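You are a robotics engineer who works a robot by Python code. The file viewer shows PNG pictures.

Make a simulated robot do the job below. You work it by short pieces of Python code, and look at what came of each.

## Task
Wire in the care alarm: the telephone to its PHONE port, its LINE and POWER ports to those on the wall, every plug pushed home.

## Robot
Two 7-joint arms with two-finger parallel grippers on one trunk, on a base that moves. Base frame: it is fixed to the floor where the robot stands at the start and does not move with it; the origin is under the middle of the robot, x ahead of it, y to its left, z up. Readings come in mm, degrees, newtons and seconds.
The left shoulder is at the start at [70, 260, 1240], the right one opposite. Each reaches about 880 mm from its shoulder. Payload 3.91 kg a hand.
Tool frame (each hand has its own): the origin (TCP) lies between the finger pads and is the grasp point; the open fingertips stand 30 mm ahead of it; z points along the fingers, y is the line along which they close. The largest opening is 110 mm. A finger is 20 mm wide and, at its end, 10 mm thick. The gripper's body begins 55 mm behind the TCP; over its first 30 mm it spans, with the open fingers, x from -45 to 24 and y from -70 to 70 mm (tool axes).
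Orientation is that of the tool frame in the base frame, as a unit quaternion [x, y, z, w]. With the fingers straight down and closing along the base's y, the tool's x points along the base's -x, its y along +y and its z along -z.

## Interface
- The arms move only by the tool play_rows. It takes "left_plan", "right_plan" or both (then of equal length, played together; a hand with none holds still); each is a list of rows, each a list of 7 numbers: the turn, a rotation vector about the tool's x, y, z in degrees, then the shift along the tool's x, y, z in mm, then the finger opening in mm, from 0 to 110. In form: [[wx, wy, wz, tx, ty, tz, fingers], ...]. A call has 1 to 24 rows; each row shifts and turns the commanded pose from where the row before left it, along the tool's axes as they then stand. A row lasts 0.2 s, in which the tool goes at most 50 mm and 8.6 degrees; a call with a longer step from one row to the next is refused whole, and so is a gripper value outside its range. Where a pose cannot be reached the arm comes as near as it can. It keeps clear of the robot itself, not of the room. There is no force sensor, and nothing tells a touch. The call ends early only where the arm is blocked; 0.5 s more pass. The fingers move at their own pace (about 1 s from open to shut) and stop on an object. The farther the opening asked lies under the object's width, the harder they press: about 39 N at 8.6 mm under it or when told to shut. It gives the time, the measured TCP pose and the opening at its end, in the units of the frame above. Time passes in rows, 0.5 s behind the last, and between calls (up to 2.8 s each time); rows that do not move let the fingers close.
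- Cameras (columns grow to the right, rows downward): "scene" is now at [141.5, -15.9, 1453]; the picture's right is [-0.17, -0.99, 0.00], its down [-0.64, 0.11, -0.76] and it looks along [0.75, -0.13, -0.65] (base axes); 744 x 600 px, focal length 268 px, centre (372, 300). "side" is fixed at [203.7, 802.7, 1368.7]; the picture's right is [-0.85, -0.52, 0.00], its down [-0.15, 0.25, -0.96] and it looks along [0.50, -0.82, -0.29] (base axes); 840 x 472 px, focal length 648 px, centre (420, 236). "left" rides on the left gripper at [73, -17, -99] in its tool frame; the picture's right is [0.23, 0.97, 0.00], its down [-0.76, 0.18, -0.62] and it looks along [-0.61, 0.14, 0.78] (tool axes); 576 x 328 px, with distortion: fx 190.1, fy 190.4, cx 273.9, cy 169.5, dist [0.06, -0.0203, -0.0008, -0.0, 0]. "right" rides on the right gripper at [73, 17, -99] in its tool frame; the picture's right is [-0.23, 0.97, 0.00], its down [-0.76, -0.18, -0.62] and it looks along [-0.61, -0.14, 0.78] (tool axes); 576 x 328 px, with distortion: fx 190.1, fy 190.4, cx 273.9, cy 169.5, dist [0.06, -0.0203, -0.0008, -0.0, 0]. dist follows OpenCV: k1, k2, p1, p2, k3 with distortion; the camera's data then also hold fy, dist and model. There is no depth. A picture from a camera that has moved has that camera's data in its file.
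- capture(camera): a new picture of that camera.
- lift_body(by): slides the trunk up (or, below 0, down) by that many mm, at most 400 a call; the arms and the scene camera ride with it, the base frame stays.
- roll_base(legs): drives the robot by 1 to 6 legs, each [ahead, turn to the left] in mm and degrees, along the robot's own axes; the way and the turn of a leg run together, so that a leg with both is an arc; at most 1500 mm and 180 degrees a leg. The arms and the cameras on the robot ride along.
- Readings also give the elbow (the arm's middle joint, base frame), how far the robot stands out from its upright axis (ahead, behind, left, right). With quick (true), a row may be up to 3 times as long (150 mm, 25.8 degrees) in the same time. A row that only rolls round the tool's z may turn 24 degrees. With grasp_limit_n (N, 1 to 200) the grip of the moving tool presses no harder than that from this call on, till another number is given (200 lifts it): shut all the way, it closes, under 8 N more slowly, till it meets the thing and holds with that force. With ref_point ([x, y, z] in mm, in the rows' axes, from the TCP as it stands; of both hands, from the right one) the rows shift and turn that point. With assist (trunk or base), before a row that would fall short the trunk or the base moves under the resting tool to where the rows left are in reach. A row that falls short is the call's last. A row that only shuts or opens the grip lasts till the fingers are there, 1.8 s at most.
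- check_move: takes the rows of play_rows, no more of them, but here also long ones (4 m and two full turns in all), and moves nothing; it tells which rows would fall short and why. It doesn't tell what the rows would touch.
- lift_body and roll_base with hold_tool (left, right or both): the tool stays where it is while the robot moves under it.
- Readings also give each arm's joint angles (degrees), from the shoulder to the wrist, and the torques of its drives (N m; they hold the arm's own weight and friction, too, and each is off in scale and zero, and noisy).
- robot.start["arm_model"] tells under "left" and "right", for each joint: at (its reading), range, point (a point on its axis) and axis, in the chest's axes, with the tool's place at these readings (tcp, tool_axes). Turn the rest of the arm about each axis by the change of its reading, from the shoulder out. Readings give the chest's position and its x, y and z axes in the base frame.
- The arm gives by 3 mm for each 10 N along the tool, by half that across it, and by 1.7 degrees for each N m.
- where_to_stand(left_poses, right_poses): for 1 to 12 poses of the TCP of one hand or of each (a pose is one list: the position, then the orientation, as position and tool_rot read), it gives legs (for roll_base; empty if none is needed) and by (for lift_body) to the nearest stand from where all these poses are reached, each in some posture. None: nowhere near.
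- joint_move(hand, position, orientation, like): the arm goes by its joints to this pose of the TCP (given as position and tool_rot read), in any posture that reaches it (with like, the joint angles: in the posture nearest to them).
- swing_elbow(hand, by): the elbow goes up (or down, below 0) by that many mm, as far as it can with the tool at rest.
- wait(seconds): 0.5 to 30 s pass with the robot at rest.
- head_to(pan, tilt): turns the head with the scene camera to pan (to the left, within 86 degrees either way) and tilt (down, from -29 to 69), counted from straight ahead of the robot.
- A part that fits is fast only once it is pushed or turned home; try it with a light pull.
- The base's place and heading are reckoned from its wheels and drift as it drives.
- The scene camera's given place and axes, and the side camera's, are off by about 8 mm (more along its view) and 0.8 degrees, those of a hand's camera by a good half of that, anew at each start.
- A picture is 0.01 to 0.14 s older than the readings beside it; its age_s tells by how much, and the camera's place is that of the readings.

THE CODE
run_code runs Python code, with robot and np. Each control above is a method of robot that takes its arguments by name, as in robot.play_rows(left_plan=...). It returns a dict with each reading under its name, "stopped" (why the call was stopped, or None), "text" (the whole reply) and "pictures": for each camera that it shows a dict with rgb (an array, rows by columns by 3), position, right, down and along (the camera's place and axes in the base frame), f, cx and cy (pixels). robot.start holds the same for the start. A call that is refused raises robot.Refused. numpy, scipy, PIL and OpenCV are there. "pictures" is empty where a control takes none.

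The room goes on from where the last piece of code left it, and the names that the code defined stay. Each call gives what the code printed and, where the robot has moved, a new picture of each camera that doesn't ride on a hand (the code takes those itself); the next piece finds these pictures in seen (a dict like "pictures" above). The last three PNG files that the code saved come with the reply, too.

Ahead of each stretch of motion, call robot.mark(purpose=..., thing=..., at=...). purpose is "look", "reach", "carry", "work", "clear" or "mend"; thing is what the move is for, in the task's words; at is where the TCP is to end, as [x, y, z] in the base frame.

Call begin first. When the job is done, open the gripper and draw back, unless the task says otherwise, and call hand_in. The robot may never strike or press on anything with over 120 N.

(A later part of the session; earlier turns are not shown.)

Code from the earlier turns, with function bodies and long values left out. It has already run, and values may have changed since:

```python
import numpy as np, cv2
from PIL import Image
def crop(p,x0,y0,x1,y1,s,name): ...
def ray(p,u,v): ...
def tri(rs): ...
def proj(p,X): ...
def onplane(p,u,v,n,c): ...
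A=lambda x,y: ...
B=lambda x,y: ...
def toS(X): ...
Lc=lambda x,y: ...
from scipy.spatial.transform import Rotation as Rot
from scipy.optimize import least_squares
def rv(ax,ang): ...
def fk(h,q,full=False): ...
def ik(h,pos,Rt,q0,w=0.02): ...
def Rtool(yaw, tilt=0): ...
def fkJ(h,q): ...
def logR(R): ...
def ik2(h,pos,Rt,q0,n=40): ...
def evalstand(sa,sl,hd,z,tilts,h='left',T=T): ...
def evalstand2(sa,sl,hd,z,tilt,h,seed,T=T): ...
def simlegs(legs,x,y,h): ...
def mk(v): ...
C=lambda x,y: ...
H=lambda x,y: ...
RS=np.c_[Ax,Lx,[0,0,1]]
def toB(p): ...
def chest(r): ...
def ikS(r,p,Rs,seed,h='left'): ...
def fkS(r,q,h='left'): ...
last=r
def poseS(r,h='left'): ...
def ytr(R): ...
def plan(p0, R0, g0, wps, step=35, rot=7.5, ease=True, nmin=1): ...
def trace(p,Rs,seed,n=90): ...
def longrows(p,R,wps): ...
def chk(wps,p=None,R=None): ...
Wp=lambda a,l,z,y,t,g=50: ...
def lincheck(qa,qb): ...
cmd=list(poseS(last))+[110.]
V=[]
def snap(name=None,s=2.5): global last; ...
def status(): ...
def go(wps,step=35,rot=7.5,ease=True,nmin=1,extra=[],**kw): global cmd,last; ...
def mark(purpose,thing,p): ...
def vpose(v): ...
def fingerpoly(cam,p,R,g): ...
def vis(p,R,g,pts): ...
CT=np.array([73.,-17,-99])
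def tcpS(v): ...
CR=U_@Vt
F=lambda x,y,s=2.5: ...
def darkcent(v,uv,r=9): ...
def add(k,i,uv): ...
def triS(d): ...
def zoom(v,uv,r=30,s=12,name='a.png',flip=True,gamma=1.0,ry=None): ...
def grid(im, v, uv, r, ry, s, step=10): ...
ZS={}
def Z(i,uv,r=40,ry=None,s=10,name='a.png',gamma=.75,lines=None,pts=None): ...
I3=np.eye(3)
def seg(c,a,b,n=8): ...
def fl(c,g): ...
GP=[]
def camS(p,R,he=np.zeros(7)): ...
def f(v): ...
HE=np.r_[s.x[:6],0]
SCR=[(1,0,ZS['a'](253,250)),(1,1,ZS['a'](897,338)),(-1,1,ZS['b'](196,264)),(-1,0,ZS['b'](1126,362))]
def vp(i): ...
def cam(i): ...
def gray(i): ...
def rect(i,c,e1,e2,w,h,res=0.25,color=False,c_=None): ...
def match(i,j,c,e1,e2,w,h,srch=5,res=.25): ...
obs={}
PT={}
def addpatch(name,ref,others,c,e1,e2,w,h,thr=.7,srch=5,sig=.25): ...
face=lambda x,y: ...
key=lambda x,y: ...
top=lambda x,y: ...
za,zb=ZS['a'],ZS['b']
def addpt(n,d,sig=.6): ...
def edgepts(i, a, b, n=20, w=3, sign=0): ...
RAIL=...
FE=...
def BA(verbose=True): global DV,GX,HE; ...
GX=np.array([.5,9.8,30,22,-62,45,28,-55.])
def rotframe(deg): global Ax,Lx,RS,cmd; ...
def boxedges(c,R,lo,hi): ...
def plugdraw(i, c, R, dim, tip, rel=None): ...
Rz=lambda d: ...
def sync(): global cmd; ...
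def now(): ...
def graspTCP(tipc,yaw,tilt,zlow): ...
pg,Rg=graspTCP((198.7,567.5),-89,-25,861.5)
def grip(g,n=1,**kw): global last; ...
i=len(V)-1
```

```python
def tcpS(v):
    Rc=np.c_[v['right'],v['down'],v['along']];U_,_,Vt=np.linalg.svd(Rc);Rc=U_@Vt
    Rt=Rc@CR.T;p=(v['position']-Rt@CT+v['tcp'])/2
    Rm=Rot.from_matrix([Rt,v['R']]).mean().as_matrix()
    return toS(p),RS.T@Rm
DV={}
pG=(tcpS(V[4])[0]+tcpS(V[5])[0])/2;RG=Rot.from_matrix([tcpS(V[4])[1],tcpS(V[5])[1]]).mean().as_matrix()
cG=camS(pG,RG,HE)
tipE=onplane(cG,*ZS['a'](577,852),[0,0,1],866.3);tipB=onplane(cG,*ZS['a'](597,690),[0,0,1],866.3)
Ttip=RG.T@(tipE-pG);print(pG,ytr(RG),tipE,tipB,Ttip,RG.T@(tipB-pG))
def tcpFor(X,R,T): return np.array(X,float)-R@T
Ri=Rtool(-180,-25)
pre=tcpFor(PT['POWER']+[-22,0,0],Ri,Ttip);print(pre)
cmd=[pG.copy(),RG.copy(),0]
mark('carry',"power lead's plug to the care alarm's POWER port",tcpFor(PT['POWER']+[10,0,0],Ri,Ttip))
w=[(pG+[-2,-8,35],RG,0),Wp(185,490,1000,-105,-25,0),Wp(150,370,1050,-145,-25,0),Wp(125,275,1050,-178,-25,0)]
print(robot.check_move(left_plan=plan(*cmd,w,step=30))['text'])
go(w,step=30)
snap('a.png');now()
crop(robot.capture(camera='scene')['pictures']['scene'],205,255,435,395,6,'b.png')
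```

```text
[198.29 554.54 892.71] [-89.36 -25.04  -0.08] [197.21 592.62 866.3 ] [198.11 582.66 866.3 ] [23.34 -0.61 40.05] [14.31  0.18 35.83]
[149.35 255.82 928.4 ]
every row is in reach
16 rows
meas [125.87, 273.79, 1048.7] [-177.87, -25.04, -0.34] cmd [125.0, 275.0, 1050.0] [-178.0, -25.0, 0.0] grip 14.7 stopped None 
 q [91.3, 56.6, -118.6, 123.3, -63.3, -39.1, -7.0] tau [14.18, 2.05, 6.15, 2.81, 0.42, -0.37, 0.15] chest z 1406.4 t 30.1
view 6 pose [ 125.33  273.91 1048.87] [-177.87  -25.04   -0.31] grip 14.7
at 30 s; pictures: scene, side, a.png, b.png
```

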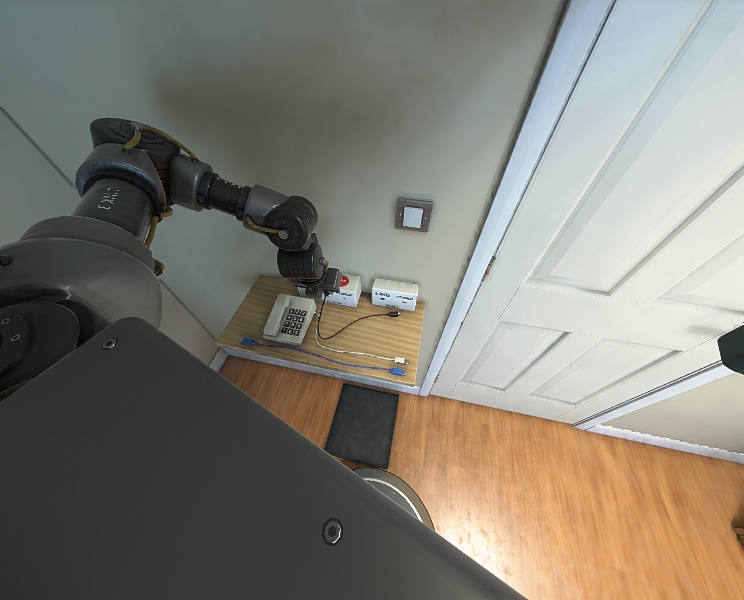

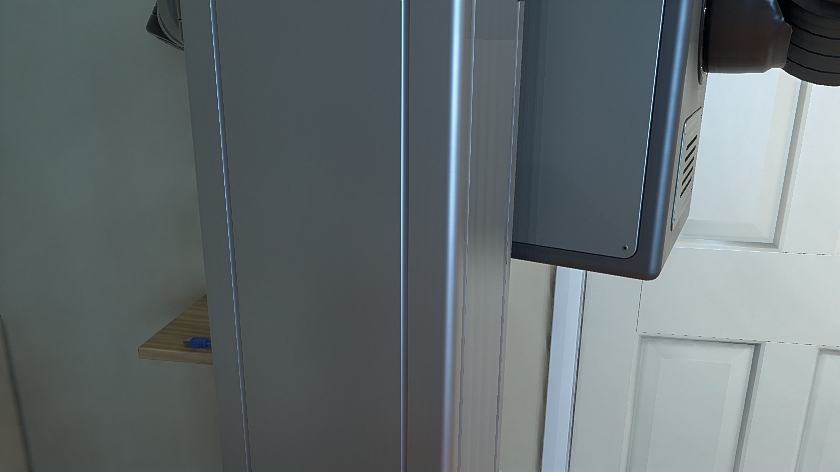

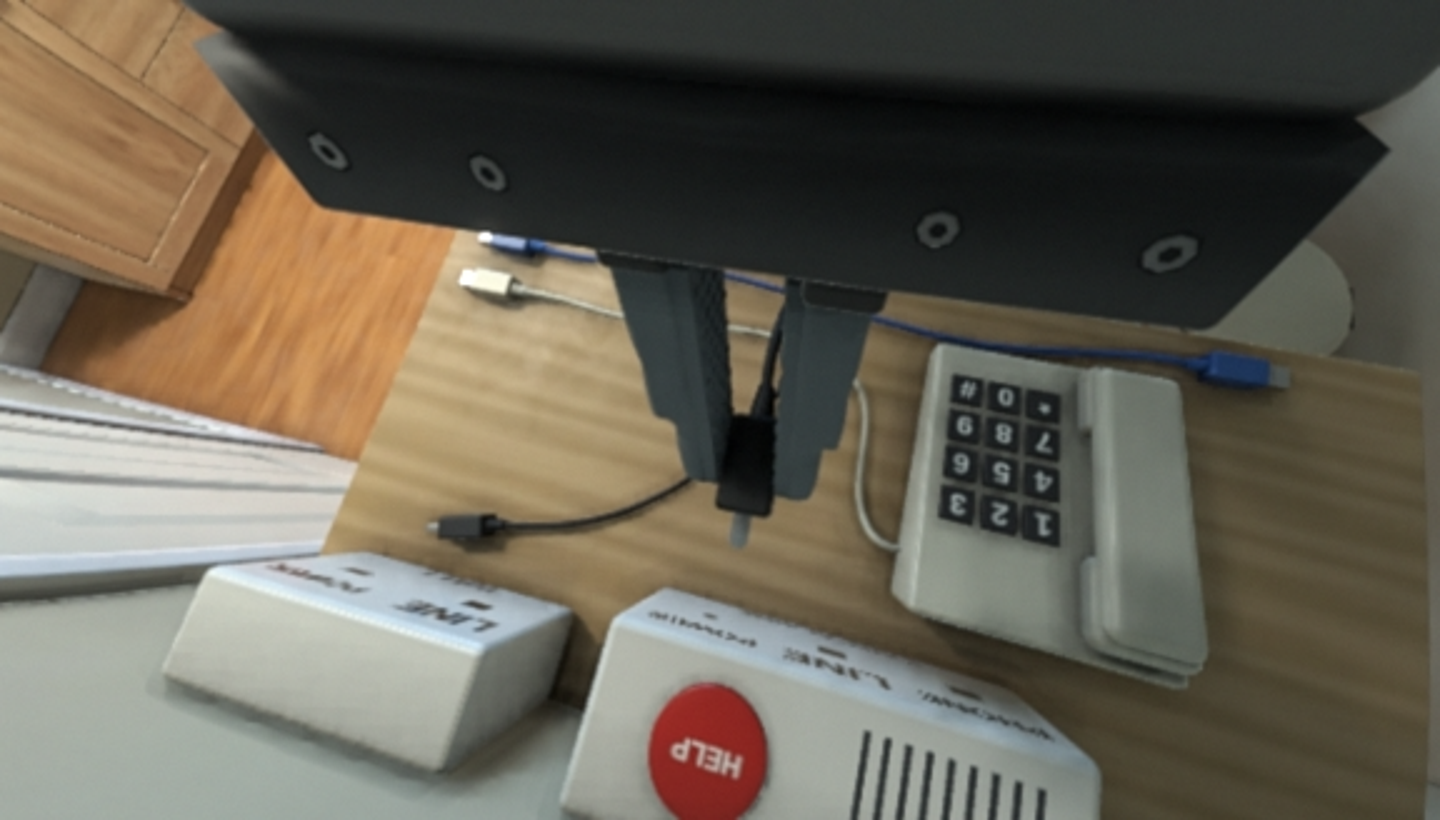

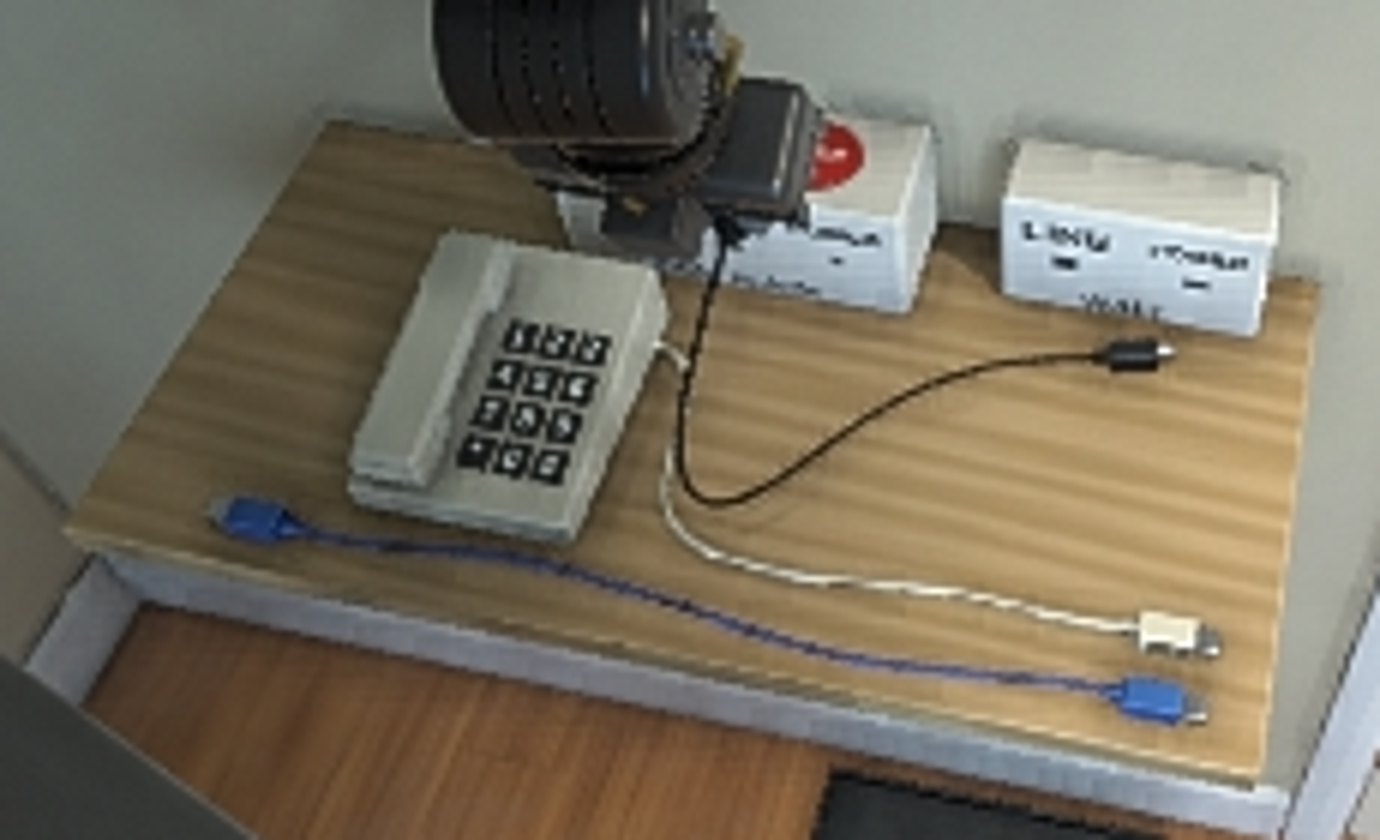

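```python
import inspect
EA,EL,EZ=np.eye(3)
eK=(PT['k2']-PT['k5']);eK/=np.linalg.norm(eK)
PATCH={**{k:(1,-EL,-EZ,10,7.5) for k in('PHONE','LINE','WLINE')},'POWER':(1,-EL,-EZ,6,6),'tONE':(1,-EL,-EZ,19,8),'tLI':(1,-EL,-EZ,14,10),'tWER':(1,-EL,-EZ,18,8),'tALA':(1,-EL,-EZ,17,6),'tRM':(1,-EL,-EZ,10,6),
 **{k:(2,-EL,-eK,6.5,6.5) for k in('k1','k2','k3','k5','k6')},'grR':(2,-EL,-EA,14,30),'grF':(2,-EL,-EA,16,8),'grB':(2,-EL,-EA,12,8)}
def inview(i,c,e1,e2,w,h,m=2):
    p,R=vp(i);cm=cam(i);Fp=fingerpoly(cm,p,R,V[i]['grip']+2)
    X=np.array([c+a*w*e1+b*h*e2 for a in(-1,0,1) for b in(-1,0,1)])
    if ((X-cm['position'])@cm['along']).min()<20: return False
    xn=(X-cm['position']);
    if np.abs(xn@cm['right']/(xn@cm['along'])).max()>1.6: return False
    uv=proj(cm,X)
    if uv[:,0].min()<2 or uv[:,0].max()>573 or uv[:,1].min()<2 or uv[:,1].max()>325: return False
    return all(max(cv2.pointPolygonTest(f,(float(u),float(v)),True) for f in Fp)<-m for u,v in uv)
def addview(j,names=None,thr=.8,srch=3.5,sig=.25):
    out=[]
    for k in (names or PATCH):
        ref,e1,e2,w,h=PATCH[k]
        if j==ref: continue
        n=np.cross(e1,e2);c=onplane(cam(ref),*obs[k][ref][0],n,n@PT[k])
        if not inview(j,c,e1,e2,w,h): continue
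        vdir=c-cam(j)['position'];cosv=abs(vdir@n)/np.linalg.norm(vdir)
        if cosv<.12: continue
        uv,sc_,d=match(ref,j,c,e1,e2,w,h,srch)
        ok=uv is not None and sc_>thr
        out.append(f"{k}:{sc_:.2f}{'' if d is None else np.round(d,1).tolist()}{'' if ok else ' X'}")
        if ok: obs[k][j]=(uv,sig*(1 if cosv>.4 else 1.5))
    print(j,*out)
# wall box patches + help
c=onplane(cam(1),*darkcent(V[1],F(945,450),8),EA,PT['WLINE'][0]);print(c)
for n,cc,w,h in [('WPOWER',c,8.5,5),('tWLINE',PT['WLINE']+[0,0,23],24,10),('tWPO',c+[0,12,23],14,7)]:
    obs[n]={1:(proj(cam(1),cc)[0],.25)};PT[n]=cc.copy();PATCH[n]=(1,-EL,-EZ,w,h)
addview(6,thr=.7)
ims=[rect(i,[234,100,902],-EL,-EZ,80,50,.2,True) for i in(1,6)]
Image.fromarray(np.vstack(ims)).save('a.png')
ims=[rect(i,[209.5,318,902],-EL,-EZ,110,50,.2,True) for i in(1,6)]
Image.fromarray(np.vstack(ims)).save('b.png')
```

```text
[234.12  62.41 902.19]
6 PHONE:0.93[-1.4, -0.1] LINE:0.95[-1.0, 0.9] WLINE:0.98[-1.4, 1.4] POWER:0.88[-0.8, 1.8] tONE:0.86[-0.7, 1.0] tLI:0.92[-0.7, 0.8] tWER:0.81[-0.9, 0.7] tALA:0.82[-1.5, 2.9] tRM:0.00 X k1:0.93[-1.1, 0.1] k2:0.94[-1.1, 0.0] k3:0.93[-1.1, 0.0] k5:0.90[-1.2, 0.1] k6:0.92[-1.2, 0.1] grF:0.98[-0.6, 0.1] WPOWER:0.92[-2.1, 1.8] tWLINE:0.86[-2.0, 0.3] tWPO:0.87[-2.2, 0.9]
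at 30 s; pictures: a.png, b.png
```

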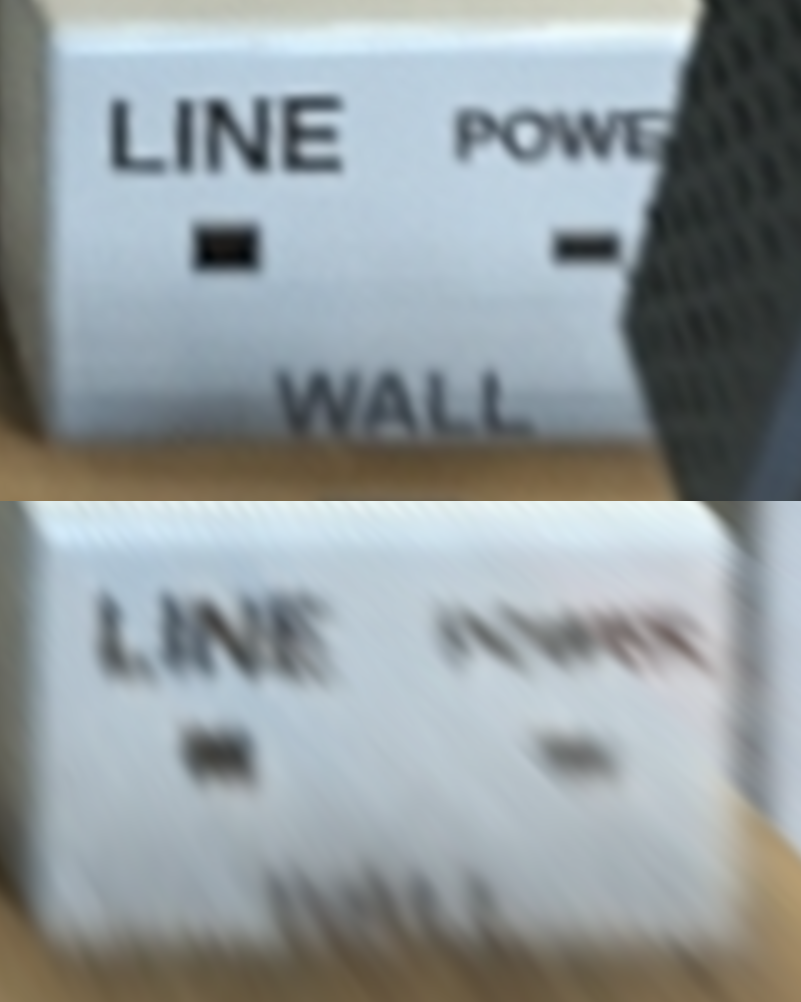

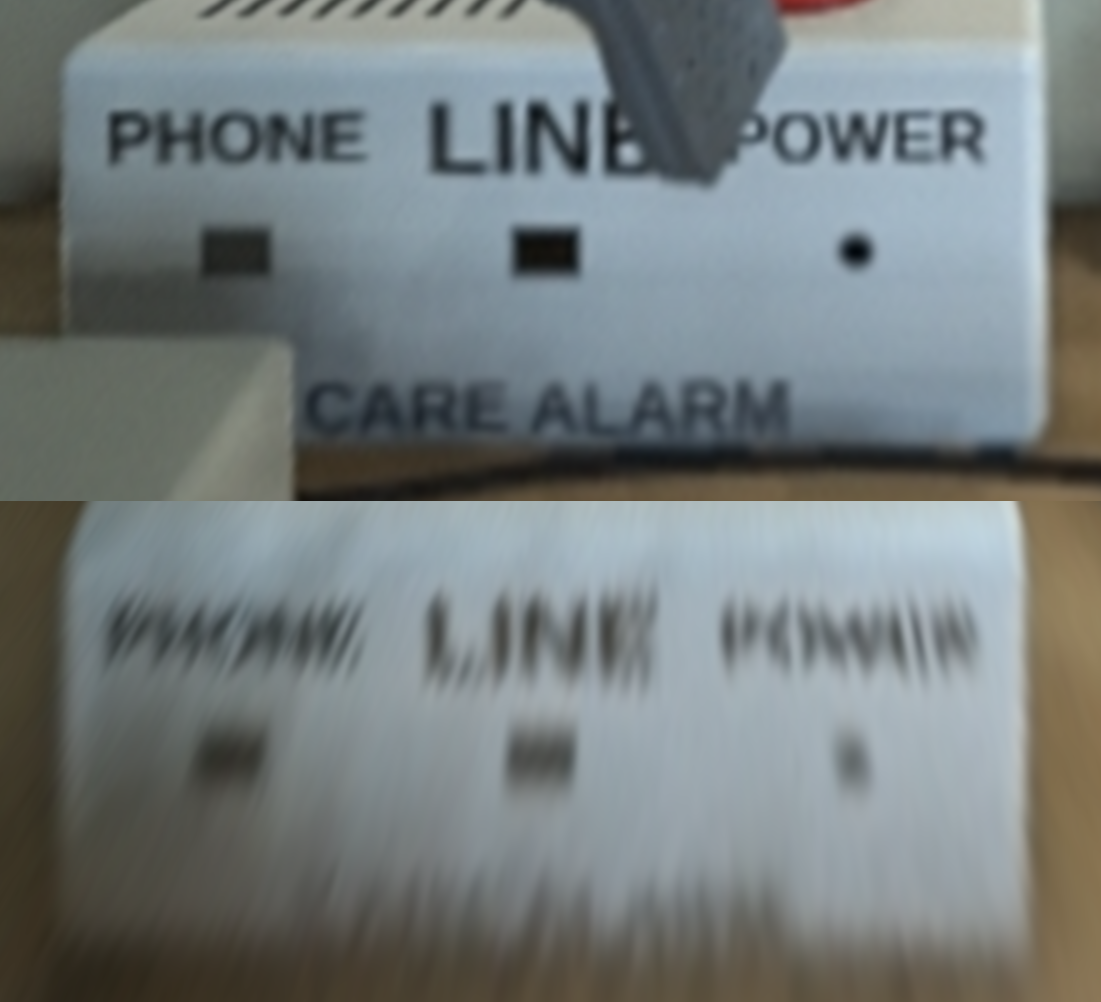

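```python
from scipy.sparse import lil_matrix
def BA(verbose=True):
    global HE,DV,GX
    names=[k for k in obs if len(obs[k])>1];vs=sorted({i for k in names for i in obs[k]});base={i:tcpS(V[i]) for i in vs}
    x0=np.r_[HE,GX,np.concatenate([DV.get(i,np.zeros(6)) for i in vs]),np.concatenate([PT[k] for k in names])]
    ng=len(GX);byv={i:[(j,obs[k][i]) for j,k in enumerate(names) if i in obs[k]] for i in vs};ix={k:j for j,k in enumerate(names)}
    UV={i:(np.array([j for j,o in byv[i]]),np.array([o[0] for j,o in byv[i]]),np.array([o[1] for j,o in byv[i]])[:,None]) for i in vs}
    def lineres(c,P1,P2,uvs):
        q=proj(c,np.linspace(P1,P2,60))
        d=np.linalg.norm(uvs[:,None]-q[None,:-1],axis=2).argmin(1);t=q[d+1]-q[d];t/=np.linalg.norm(t,axis=1)[:,None];e=uvs-q[d]
        return t[:,0]*e[:,1]-t[:,1]*e[:,0]
    cache={}
    def f(x,parts=False):
        he=x[:7];g_=x[7:7+ng];dv=x[7+ng:7+ng+6*len(vs)].reshape(-1,6);X=x[7+ng+6*len(vs):].reshape(-1,3)
        key=x[:7+ng].tobytes()
        if key not in cache:
            R_={};c=camS(np.zeros(3),I3,he);off,hw,zt,sx,sz,y0,y1,rz=g_
            R_['fing']=np.concatenate([(proj(c,np.array([np.sign(xx)*hw,s*(g/2+off),zt]))[0]-uv)/.6 for g,s,xx,uv in GP])
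            R_['scr']=np.concatenate([(proj(c,np.array([sx,s*(y0,y1)[k],sz]))[0]-uv)/.25 for s,k,uv in SCR])
            R_['rail']=lineres(c,[sx,-60,rz],[sx,60,rz],RAIL)/.5
            R_['fe']=np.concatenate([lineres(c,[-hw,s*(g/2+off),-45],[-hw,s*(g/2+off),32],e)/1.0 for i,g,s,e in FE])
            R_['prior']=np.r_[he[:3]/6,he[3:6]/.5,he[6]/.2,(off-.5)/.7,(hw-9.8)/.4,(zt-30)/.4,(sx-24)/2]
            cache[key]=R_
        R_=dict(cache[key])
        R_['dv']=(dv/np.array([.38,.38,.38,.07,.07,.07])).ravel()
        for n,i in enumerate(vs):
            js,uv,sg=UV[i];k2=(i,he.tobytes(),dv[n].tobytes())
            if k2 not in cache:
                p,R=base[i];cache[k2]=camS(p+dv[n,:3],Rot.from_rotvec(np.radians(dv[n,3:])).as_matrix()@R,he)
            R_['v%d'%i]=((proj(cache[k2],X[js])-uv)/sg).ravel()
        R_['lvl']=np.array([X[ix[a],2]-X[ix[b],2] for a,b in[('PHONE','LINE'),('LINE','POWER'),('WLINE','WPOWER')]])/.2
        fa=[ix[k] for k in('PHONE','LINE','POWER')];R_['lin']=np.array([(X[fa[0],0]+X[fa[2],0]-2*X[fa[1],0])/.2])
        return R_ if parts else np.concatenate(list(R_.values()))
    s=least_squares(f,x0,loss='soft_l1',f_scale=2,x_scale='jac',max_nfev=15);x=s.x
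    HE=x[:7].copy();GX=x[7:7+ng].copy();DV.update({i:x[7+ng+6*n:13+ng+6*n].copy() for n,i in enumerate(vs)})
    X=x[7+ng+6*len(vs):].reshape(-1,3)
    sd=np.sqrt(np.diag(np.linalg.pinv(s.jac.T@s.jac)));sX=sd[7+ng+6*len(vs):].reshape(-1,3)
    for j,k in enumerate(names): PT[k]=X[j].copy()
    if verbose:
        print('HE',HE,'+-',sd[:7],'GX',GX);print({k:round(float(np.sqrt(np.mean(v**2))),2) for k,v in f(x,True).items()})
        for i in vs[-4:]: print('dv',i,DV[i])
        for j,k in enumerate(names):
            if verbose>1 or k.isupper(): print(k,X[j],sX[j])
def newpatch(n,ref,c,e1,e2,w,h):
    c=np.array(c,float);obs[n]={ref:(proj(cam(ref),c)[0],.25)};PT[n]=c;PATCH[n]=(ref,np.array(e1,float),np.array(e2,float),w,h)
c=onplane(cam(6),*F(707,757),EZ,947.5);print(c);newpatch('help',6,c,-EL,-EA,18,8)
newpatch('grFR',6,[225.2,332,942.2],-EL,-EA,10,8);newpatch('grFL',6,[225.2,392,942.2],-EL,-EA,10,8)
dk=PT['k2']-PT['k5']
newpatch('k4',6,PT['k1']-dk,-EL,-eK,6.5,6.5);newpatch('k8',6,PT['k5']-dk,-EL,-eK,6.5,6.5);newpatch('k9',6,PT['k6']-dk,-EL,-eK,6.5,6.5)
for j in(0,1,2): addview(j,['help','grFR','grFL','k4','k8','k9'],thr=.75)
addview(2,['tWLINE'])
BA(2)
```

```text
[246.45 275.4  947.5 ]
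Traceback (most recent call last):
  File "code35", line 51, in <module>
    for j in(0,1,2): addview(j,['help','grFR','grFL','k4','k8','k9'],thr=.75)
                     ~~~~~~~^^^^^^^^^^^^^^^^^^^^^^^^^^^^^^^^^^^^^^^^^^^^^^^^^
  File "code34", line 22, in addview
    if not inview(j,c,e1,e2,w,h): continue
           ~~~~~~^^^^^^^^^^^^^^^
  File "code34", line 8, in inview
    p,R=vp(i);cm=cam(i);Fp=fingerpoly(cm,p,R,V[i]['grip']+2)
                                             ~~~~^^^^^^^^
KeyError: 'grip'
at 30 s; pictures: none, as the robot has not moved
```

```python
V[0]['grip']=109.9
for j in(0,1,2): addview(j,['help','grFR','grFL','k4','k8','k9'],thr=.75)
addview(2,['tWLINE'])
BA(2)
```

```text
0 help:0.84[1.8, -0.6] grFR:0.93[1.0, -0.3] grFL:0.86[0.4, -1.1]
1 grFL:0.93[0.4, 0.7]
2 help:0.86[0.3, 0.8] grFR:0.99[0.8, -0.0]
2
HE [-2.85  0.52  6.78  0.23  0.01  0.36  0.16] +- [0.4  0.22 0.7  0.09 0.07 0.04 0.17] GX [  0.9    9.53  29.88  24.53 -64.67  45.17  24.75 -56.56]
{'fing': 0.5, 'scr': 0.56, 'rail': 0.3, 'fe': 0.2, 'prior': 0.59, 'dv': 0.51, 'v0': 0.41, 'v1': 0.23, 'v2': 0.16, 'v3': 0.16, 'v6': 0.34, 'lvl': 0.04, 'lin': 0.03}
dv 1 [ 0.39  0.15 -0.32  0.04  0.01 -0.02]
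dv 2 [-0.17  0.28 -0.09  0.01  0.01  0.01]
dv 3 [ 0.02 -0.03  0.   -0.   -0.    0.  ]
dv 6 [-0.3  -0.38  0.55 -0.06 -0.   -0.01]
PHONE [209.48 380.76 901.5 ] [0.5  0.4  0.73]
LINE [209.31 318.94 901.5 ] [0.46 0.34 0.73]
POWER [209.15 257.1  901.51] [0.5  0.36 0.74]
tONE [209.68 371.18 924.19] [0.51 0.37 0.74]
tLI [209.61 331.06 924.22] [0.51 0.33 0.74]
tWER [209.49 246.23 924.11] [0.53 0.36 0.75]
tALA [209.54 305.6  870.4 ] [0.57 0.36 0.88]
tRM [209.65 277.53 870.21] [0.7  0.38 0.93]
WLINE [234.   135.49 901.66] [0.66 0.62 0.84]
k1 [125.41 406.95 902.46] [0.38 0.44 0.76]
k2 [125.44 387.01 902.51] [0.37 0.4  0.74]
k3 [125.49 367.08 902.54] [0.37 0.37 0.73]
k5 [103.95 386.89 898.42] [0.35 0.41 0.75]
k6 [103.97 366.94 898.46] [0.35 0.38 0.74]
grR [247.32 336.6  941.48] [0.67 0.41 0.8 ]
grF [225.02 368.72 941.63] [0.47 0.36 0.71]
grB [270.   380.22 941.93] [0.69 0.42 0.75]
bk_relief [198.57 544.42 866.31] [0.64 0.59 1.21]
bk_rtf [205.52 555.27 872.26] [0.65 0.6  1.19]
shelfBL [283.47 611.36 859.62] [1.51 1.36 2.14]
WPOWER [233.78  63.78 901.65] [0.76 0.82 0.85]
tWLINE [234.42 134.99 924.78] [0.74 0.62 0.91]
tWPO [234.23  75.24 924.38] [0.81 0.84 0.94]
help [247.25 274.55 945.91] [0.5  0.35 0.78]
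grFR [225.37 331.48 941.6 ] [0.47 0.34 0.75]
grFL [225.37 391.81 941.55] [0.53 0.5  0.9 ]
at 30 s; pictures: none, as the robot has not moved
```

```python
uvTip=F(737.5,549)
zz=Z(5,(283,140),50,45,11,'a.png',gamma=.6);uvTip=zz(577,852);uvBase=zz(597,690)
def inhand(zax,uvT=uvTip):
    cG=camS(pG,RG,HE);X=onplane(cG,*uvT,[0,0,1],zax);return RG.T@(X-pG)
Ttip=inhand(866.5);print(Ttip)
print('right edge',onplane(cam(6),*F(390,390),EZ,860),'plugR',onplane(cam(6),*F(462,527),EZ,870))
pre=tcpFor(PT['POWER']+[-18,0,0],Ri,Ttip);print(pre)
go([Wp(135,262,980,-180,-25,0)],step=22)
snap('a.png');now()
crop(robot.capture(camera='scene')['pictures']['scene'],205,255,435,395,6,'b.png')
```

```text
[23.36 -0.59 39.84]
right edge [133.93  -2.22 860.  ] plugR [205.46  90.2  870.  ]
[153.13 256.51 927.74]
5 rows
meas [134.61, 262.86, 978.4] [-179.86, -25.16, -0.01] cmd [135.0, 262.0, 980.0] [-180.0, -25.0, 0.0] grip 14.7 stopped None 
 q [82.0, 53.6, -120.5, 113.7, -48.7, -42.4, -19.4] tau [15.77, 4.15, 5.83, 3.21, 0.5, -0.35, 0.08] chest z 1401.7 t 31.8
view 7 pose [133.68 262.6  978.4 ] [-179.78  -25.11    0.02] grip 14.7
at 32 s; pictures: scene, side, a.png, b.png
```

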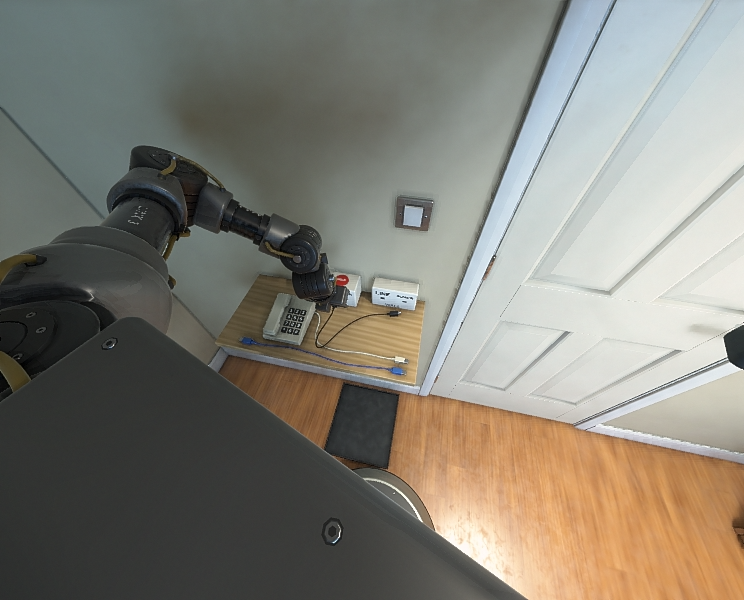

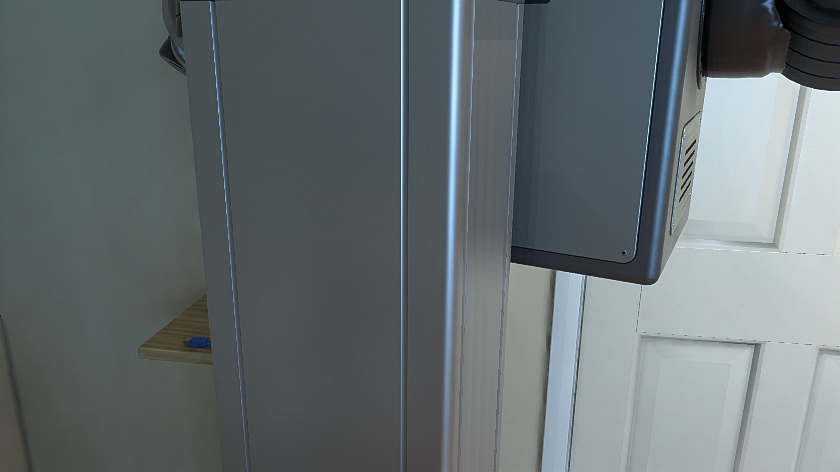

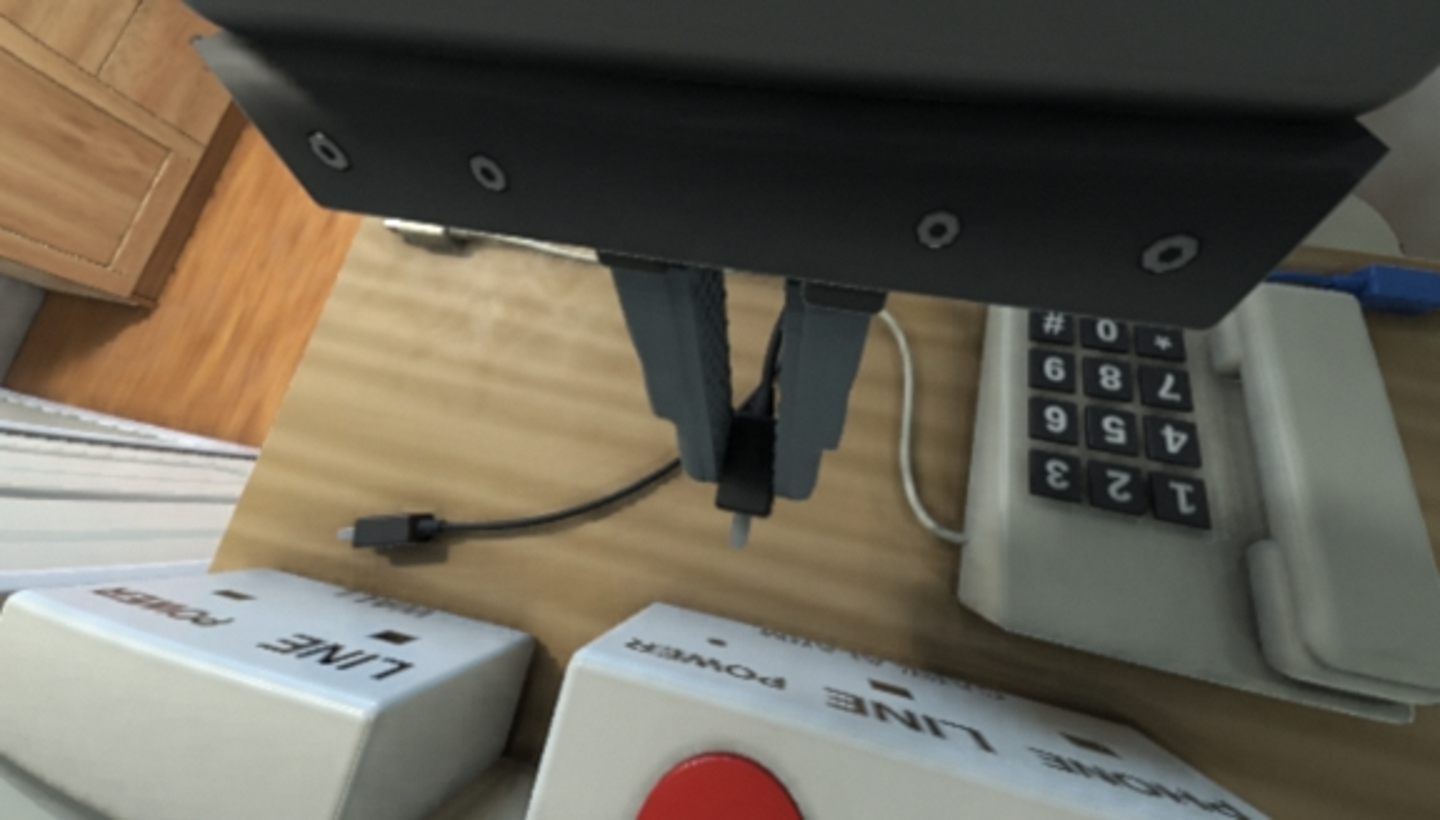

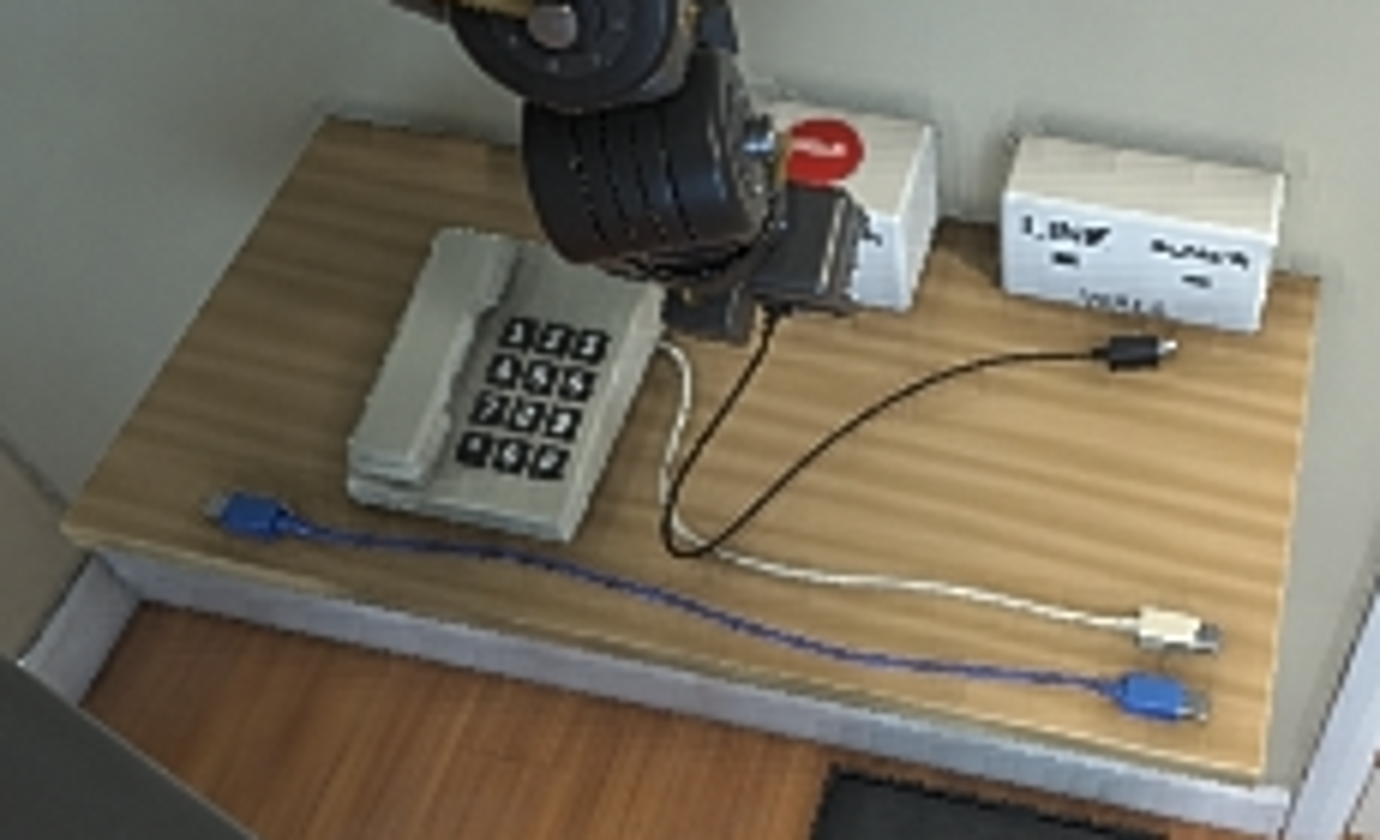

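```python
addview(7);BA()
Ttip=inhand(866.5)
print('offset actual-cmd',vp(7)[0]-cmd[0],ytr(vp(7)[1])-ytr(cmd[1]))
pre=tcpFor(PT['POWER']+[-16,0,0],Ri,Ttip)+[0.6,-0.2,1.0];print(pre)
go([(pre+[-5,1,15],Ri,0),(pre,Ri,0)],step=16)
snap('a.png');now();j=len(V)-1
addview(j);BA()
def tipnow(j,port):
    p,R=vp(j);X=p+R@Ttip;print('tip',X,'tip-port',X-PT[port],'ytr',ytr(R));return X
X=tipnow(j,'POWER')
Z(j,(283,110),50,45,11,'b.png',gamma=.7,pts=proj(cam(j),np.array([X,PT['POWER']])))
```

```text
7 PHONE:0.97[-0.4, 0.6] LINE:0.99[-0.2, 0.7] WLINE:0.99[0.9, 0.3] POWER:0.97[0.2, 0.4] tONE:0.95[-0.2, 0.7] tLI:0.97[-0.0, 0.4] tWER:0.93[0.4, 0.5] tALA:0.88[-0.1, 0.6] tRM:0.90[0.0, 0.9] k1:0.98[-0.0, 0.4] k2:0.98[0.0, 0.3] k3:0.98[0.0, 0.3] k5:0.96[-0.0, 0.3] k6:0.96[-0.0, 0.4] WPOWER:0.97[0.7, 0.2] tWLINE:0.96[0.9, 0.4] tWPO:0.93[1.2, 0.1] k4:0.98[0.0, 0.3] k8:0.98[0.0, 0.3] k9:0.98[0.0, 0.5]
HE [-2.82  0.54  6.82  0.21 -0.01  0.36  0.14] +- [0.37 0.21 0.67 0.07 0.06 0.04 0.16] GX [  0.91   9.53  29.9   24.57 -64.65  45.15  24.74 -56.55]
{'fing': 0.5, 'scr': 0.53, 'rail': 0.31, 'fe': 0.2, 'prior': 0.58, 'dv': 0.52, 'v0': 0.41, 'v1': 0.24, 'v2': 0.17, 'v3': 0.17, 'v6': 0.32, 'v7': 0.16, 'lvl': 0.04, 'lin': 0.06}
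dv 2 [-0.21  0.21 -0.04  0.    0.01  0.01]
dv 3 [ 0.04 -0.04  0.01 -0.   -0.    0.  ]
dv 6 [-0.38 -0.43  0.65 -0.08 -0.   -0.02]
dv 7 [ 0.17  0.08 -0.24  0.02  0.    0.  ]
PHONE [209.36 380.66 901.65] [0.42 0.36 0.69]
LINE [209.2  318.91 901.66] [0.38 0.29 0.68]
POWER [209.06 257.07 901.66] [0.41 0.3  0.69]
WLINE [233.89 135.4  901.86] [0.53 0.56 0.77]
WPOWER [233.65  63.77 901.85] [0.6  0.76 0.78]
offset actual-cmd [-1.15  0.68 -1.83] [ 0.22 -0.11 -0.01]
[155.64 256.27 928.9 ]
5 rows
meas [155.54, 255.72, 928.8] [-179.79, -24.98, -0.02] cmd [155.64, 256.27, 928.9] [-180.0, -25.0, 0.0] grip 14.7 stopped None 
 q [75.5, 49.8, -120.2, 102.9, -39.2, -40.6, -27.4] tau [15.86, 4.78, 5.11, 3.5, 0.78, -0.42, 0.12] chest z 1401.7 t 33.1
view 8 pose [155.83 255.71 928.01] [-179.76  -25.01    0.  ] grip 14.7
8 PHONE:0.00 X LINE:0.00 X WLINE:0.99[-2.4, -2.6] POWER:0.00 X tLI:0.00 X tWER:0.00 X tALA:0.00 X tRM:0.00 X k1:0.98[-0.3, -0.6] k2:0.98[-0.4, -0.6] k3:0.98[-0.3, -0.6] WPOWER:0.00 X tWLINE:0.95[-2.5, -2.3]
HE [-2.99  0.56  6.98  0.22 -0.    0.36  0.11] +- [0.35 0.2  0.65 0.07 0.06 0.04 0.15] GX [  0.83   9.52  29.84  24.49 -64.54  45.08  24.71 -56.45]
{'fing': 0.5, 'scr': 0.54, 'rail': 0.31, 'fe': 0.21, 'prior': 0.57, 'dv': 0.55, 'v0': 0.41, 'v1': 0.24, 'v2': 0.18, 'v3': 0.18, 'v6': 0.31, 'v7': 0.17, 'v8': 0.14, 'lvl': 0.04, 'lin': 0.06}
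dv 3 [ 0.06 -0.05  0.01 -0.   -0.   -0.  ]
dv 6 [-0.2  -0.39  0.76 -0.08 -0.02 -0.01]
dv 7 [ 0.39  0.12 -0.12  0.02 -0.01  0.01]
dv 8 [-0.49 -0.14 -0.21  0.01  0.01 -0.02]
PHONE [209.52 380.69 901.59] [0.4  0.35 0.68]
LINE [209.38 318.94 901.59] [0.36 0.28 0.67]
POWER [209.25 257.09 901.59] [0.39 0.28 0.68]
WLINE [234.18 135.35 901.76] [0.47 0.53 0.75]
WPOWER [233.92  63.7  901.75] [0.57 0.74 0.76]
tip [193.36 256.32 901.56] tip-port [-15.89  -0.77  -0.03] ytr [-179.78  -25.     -0.01]
at 33 s; pictures: scene, side, a.png, b.png
```

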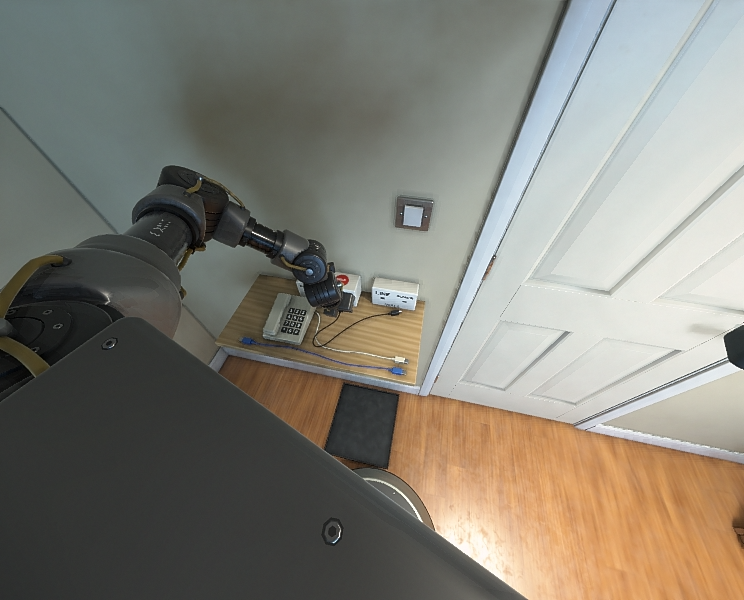

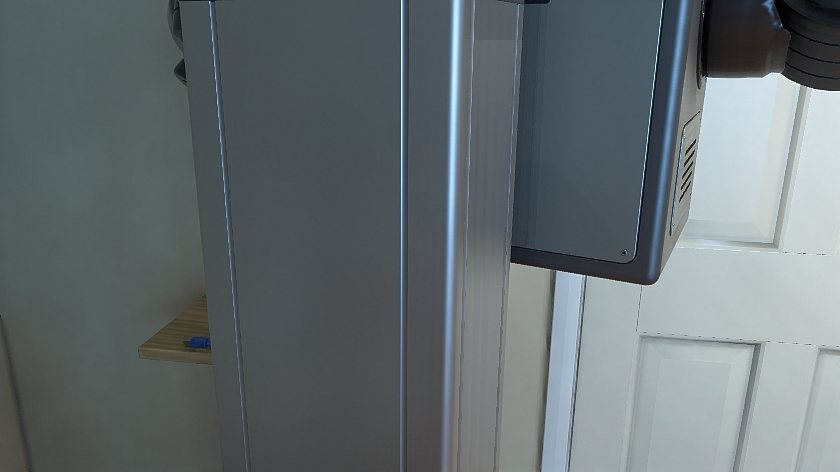

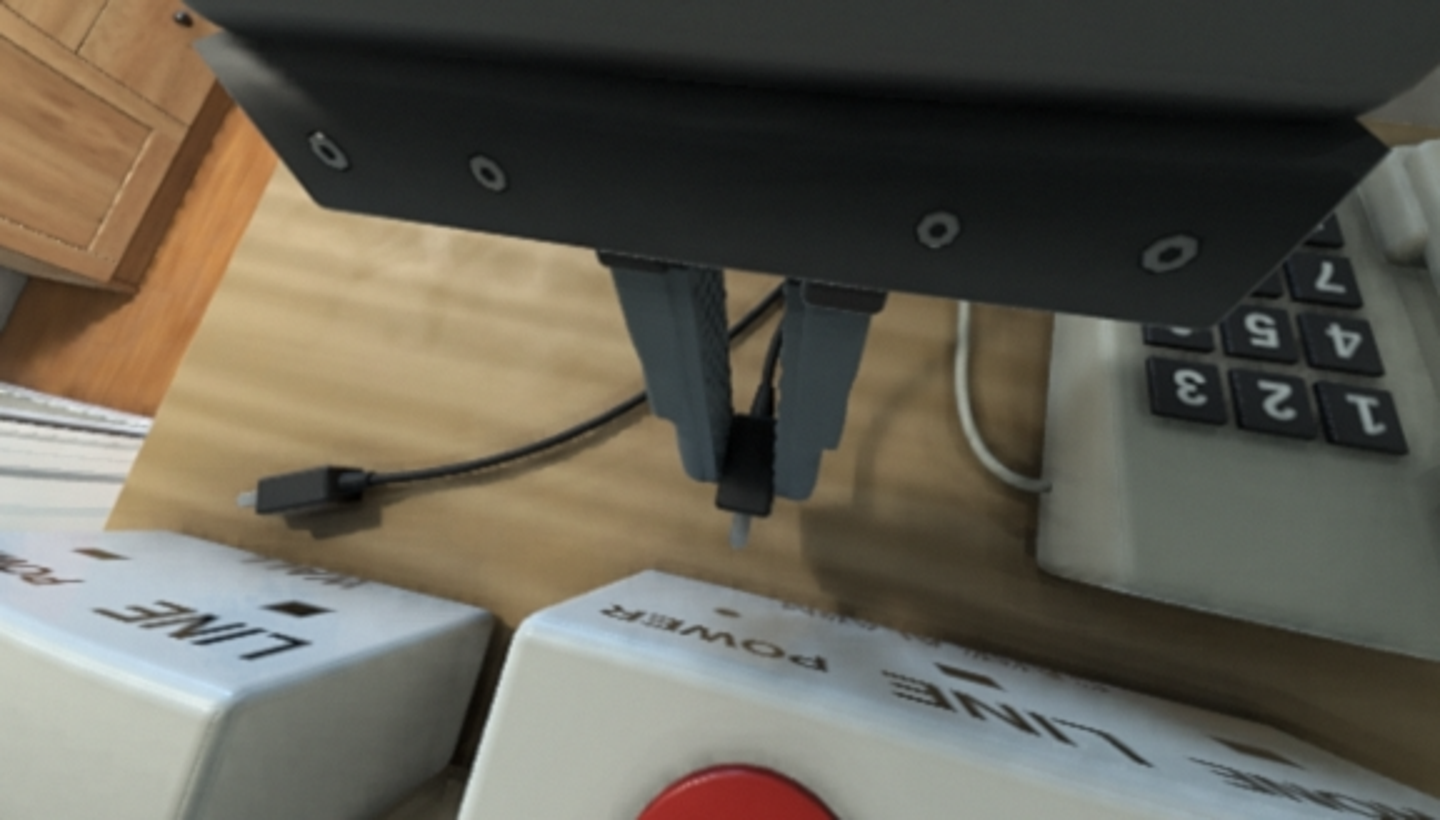

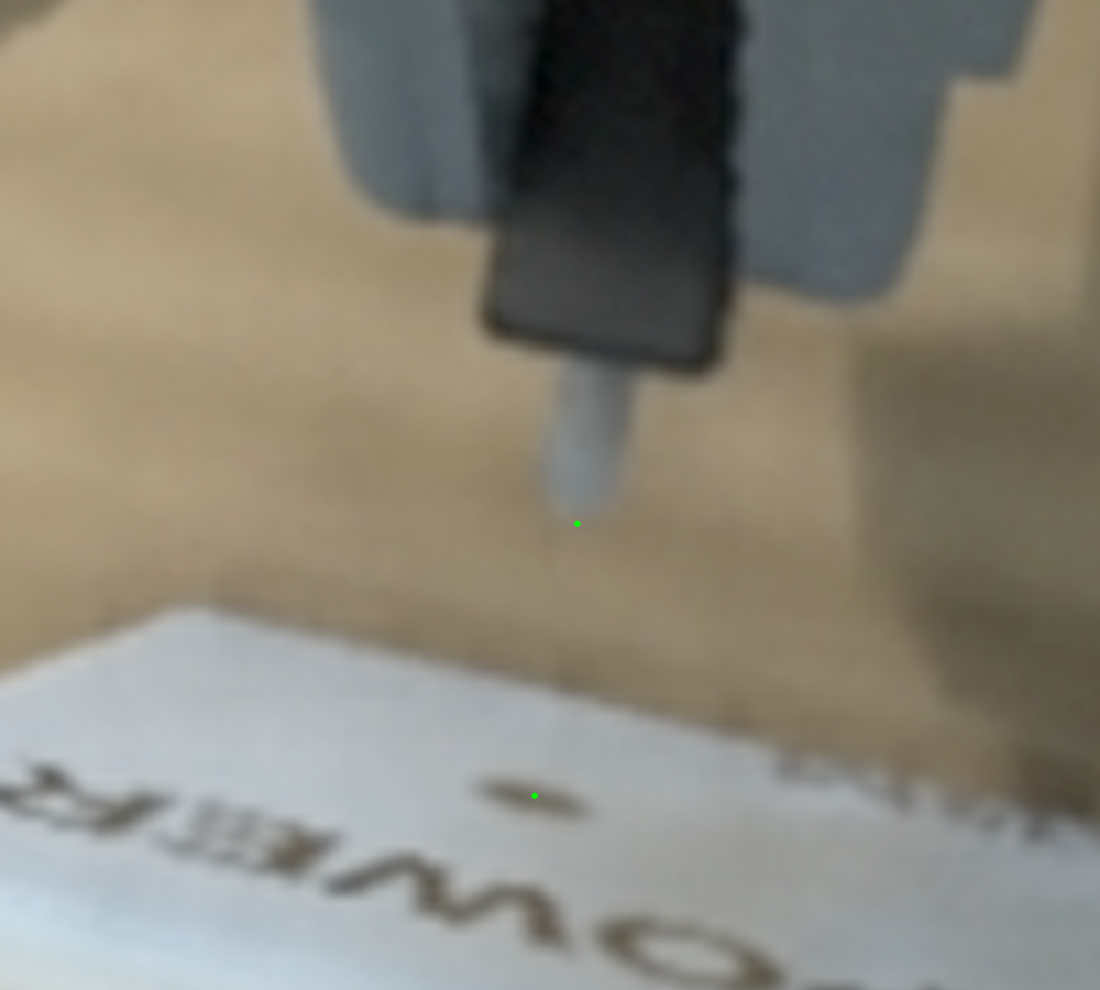

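```python
addview(j);BA()
Ttip=inhand(866.5)
X=tipnow(j,'POWER')
def rel(d,step=5,nmin=1,R=None,**kw):
    go([(cmd[0]+np.array(d,float),cmd[1] if R is None else R,cmd[2])],step=step,nmin=nmin,ease=False,**kw)
d=PT['POWER']-X;print(d)
mark('work',"power lead's plug into the care alarm's POWER port",cmd[0]+d+[10,0,0])
go([(cmd[0]+d+[-5,0,0],cmd[1],0),(cmd[0]+d+[5,0,0],cmd[1],0)],step=4,ease=False)
snap('a.png');now();j=len(V)-1
addview(j);BA(False);addview(j);BA(False);print(DV[j])
X=tipnow(j,'POWER')
Z(j,(283,120),50,45,11,'b.png',gamma=.7,pts=proj(cam(j),np.array([X,PT['POWER']])))
```

```text
8 PHONE:0.98[0.1, -0.1] LINE:0.99[0.2, -0.4] WLINE:0.99[-0.1, -0.1] POWER:0.94[-0.3, -0.7] tLI:0.97[0.4, -0.5] tWER:0.91[-0.1, -0.6] tALA:0.84[-0.1, -0.1] tRM:0.79[-0.2, 0.6] X k1:0.99[0.0, 0.0] k2:0.99[0.0, 0.0] k3:0.99[-0.0, -0.0] WPOWER:0.97[-1.3, -0.5] tWLINE:0.95[-0.2, -0.1]
HE [-3.02  0.56  6.99  0.23  0.    0.36  0.12] +- [0.34 0.2  0.65 0.07 0.06 0.04 0.15] GX [  0.82   9.52  29.84  24.46 -64.52  45.09  24.71 -56.43]
{'fing': 0.5, 'scr': 0.54, 'rail': 0.31, 'fe': 0.21, 'prior': 0.57, 'dv': 0.57, 'v0': 0.42, 'v1': 0.25, 'v2': 0.18, 'v3': 0.18, 'v6': 0.32, 'v7': 0.17, 'v8': 0.16, 'lvl': 0.07, 'lin': 0.06}
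dv 3 [ 0.06 -0.05  0.01 -0.   -0.   -0.  ]
dv 6 [-0.2  -0.4   0.76 -0.08 -0.01 -0.01]
dv 7 [ 0.41  0.11 -0.12  0.03 -0.    0.02]
dv 8 [-0.55 -0.1  -0.19 -0.    0.   -0.03]
PHONE [209.53 380.69 901.53] [0.38 0.34 0.67]
LINE [209.42 318.91 901.52] [0.35 0.26 0.66]
POWER [209.32 257.13 901.52] [0.36 0.26 0.67]
WLINE [234.2  135.31 901.68] [0.47 0.52 0.73]
WPOWER [234.03  63.66 901.66] [0.52 0.73 0.73]
tip [193.23 256.35 901.59] tip-port [-16.09  -0.79   0.07] ytr [-179.79  -25.01    0.  ]
[16.09  0.79 -0.07]
6 rows
meas [175.31, 256.68, 928.7] [-179.81, -24.89, 0.04] cmd [176.73, 257.06, 928.83] [-180.0, -25.0, 0.0] grip 14.7 stopped None 
 q [75.8, 49.2, -119.5, 99.0, -38.8, -37.2, -29.6] tau [18.14, 4.84, 5.84, 1.66, 1.02, -0.92, 0.17] chest z 1402.4 t 35.1
view 9 pose [174.51 257.35 928.36] [-179.85  -24.83    0.02] grip 14.7
9 WLINE:0.97[1.1, 1.0] WPOWER:0.91[1.8, 1.0] tWLINE:0.87[0.7, 0.8]
9 WLINE:0.98[0.1, 0.0] WPOWER:0.91[0.1, 0.0] tWLINE:0.87[-0.0, 0.2]
[ 0.13 -0.02 -0.01  0.02  0.    0.01]
tip [212.5  258.03 902.  ] tip-port [3.25 0.89 0.42] ytr [-179.84  -24.83    0.  ]
at 35 s; pictures: scene, side, a.png, b.png
```

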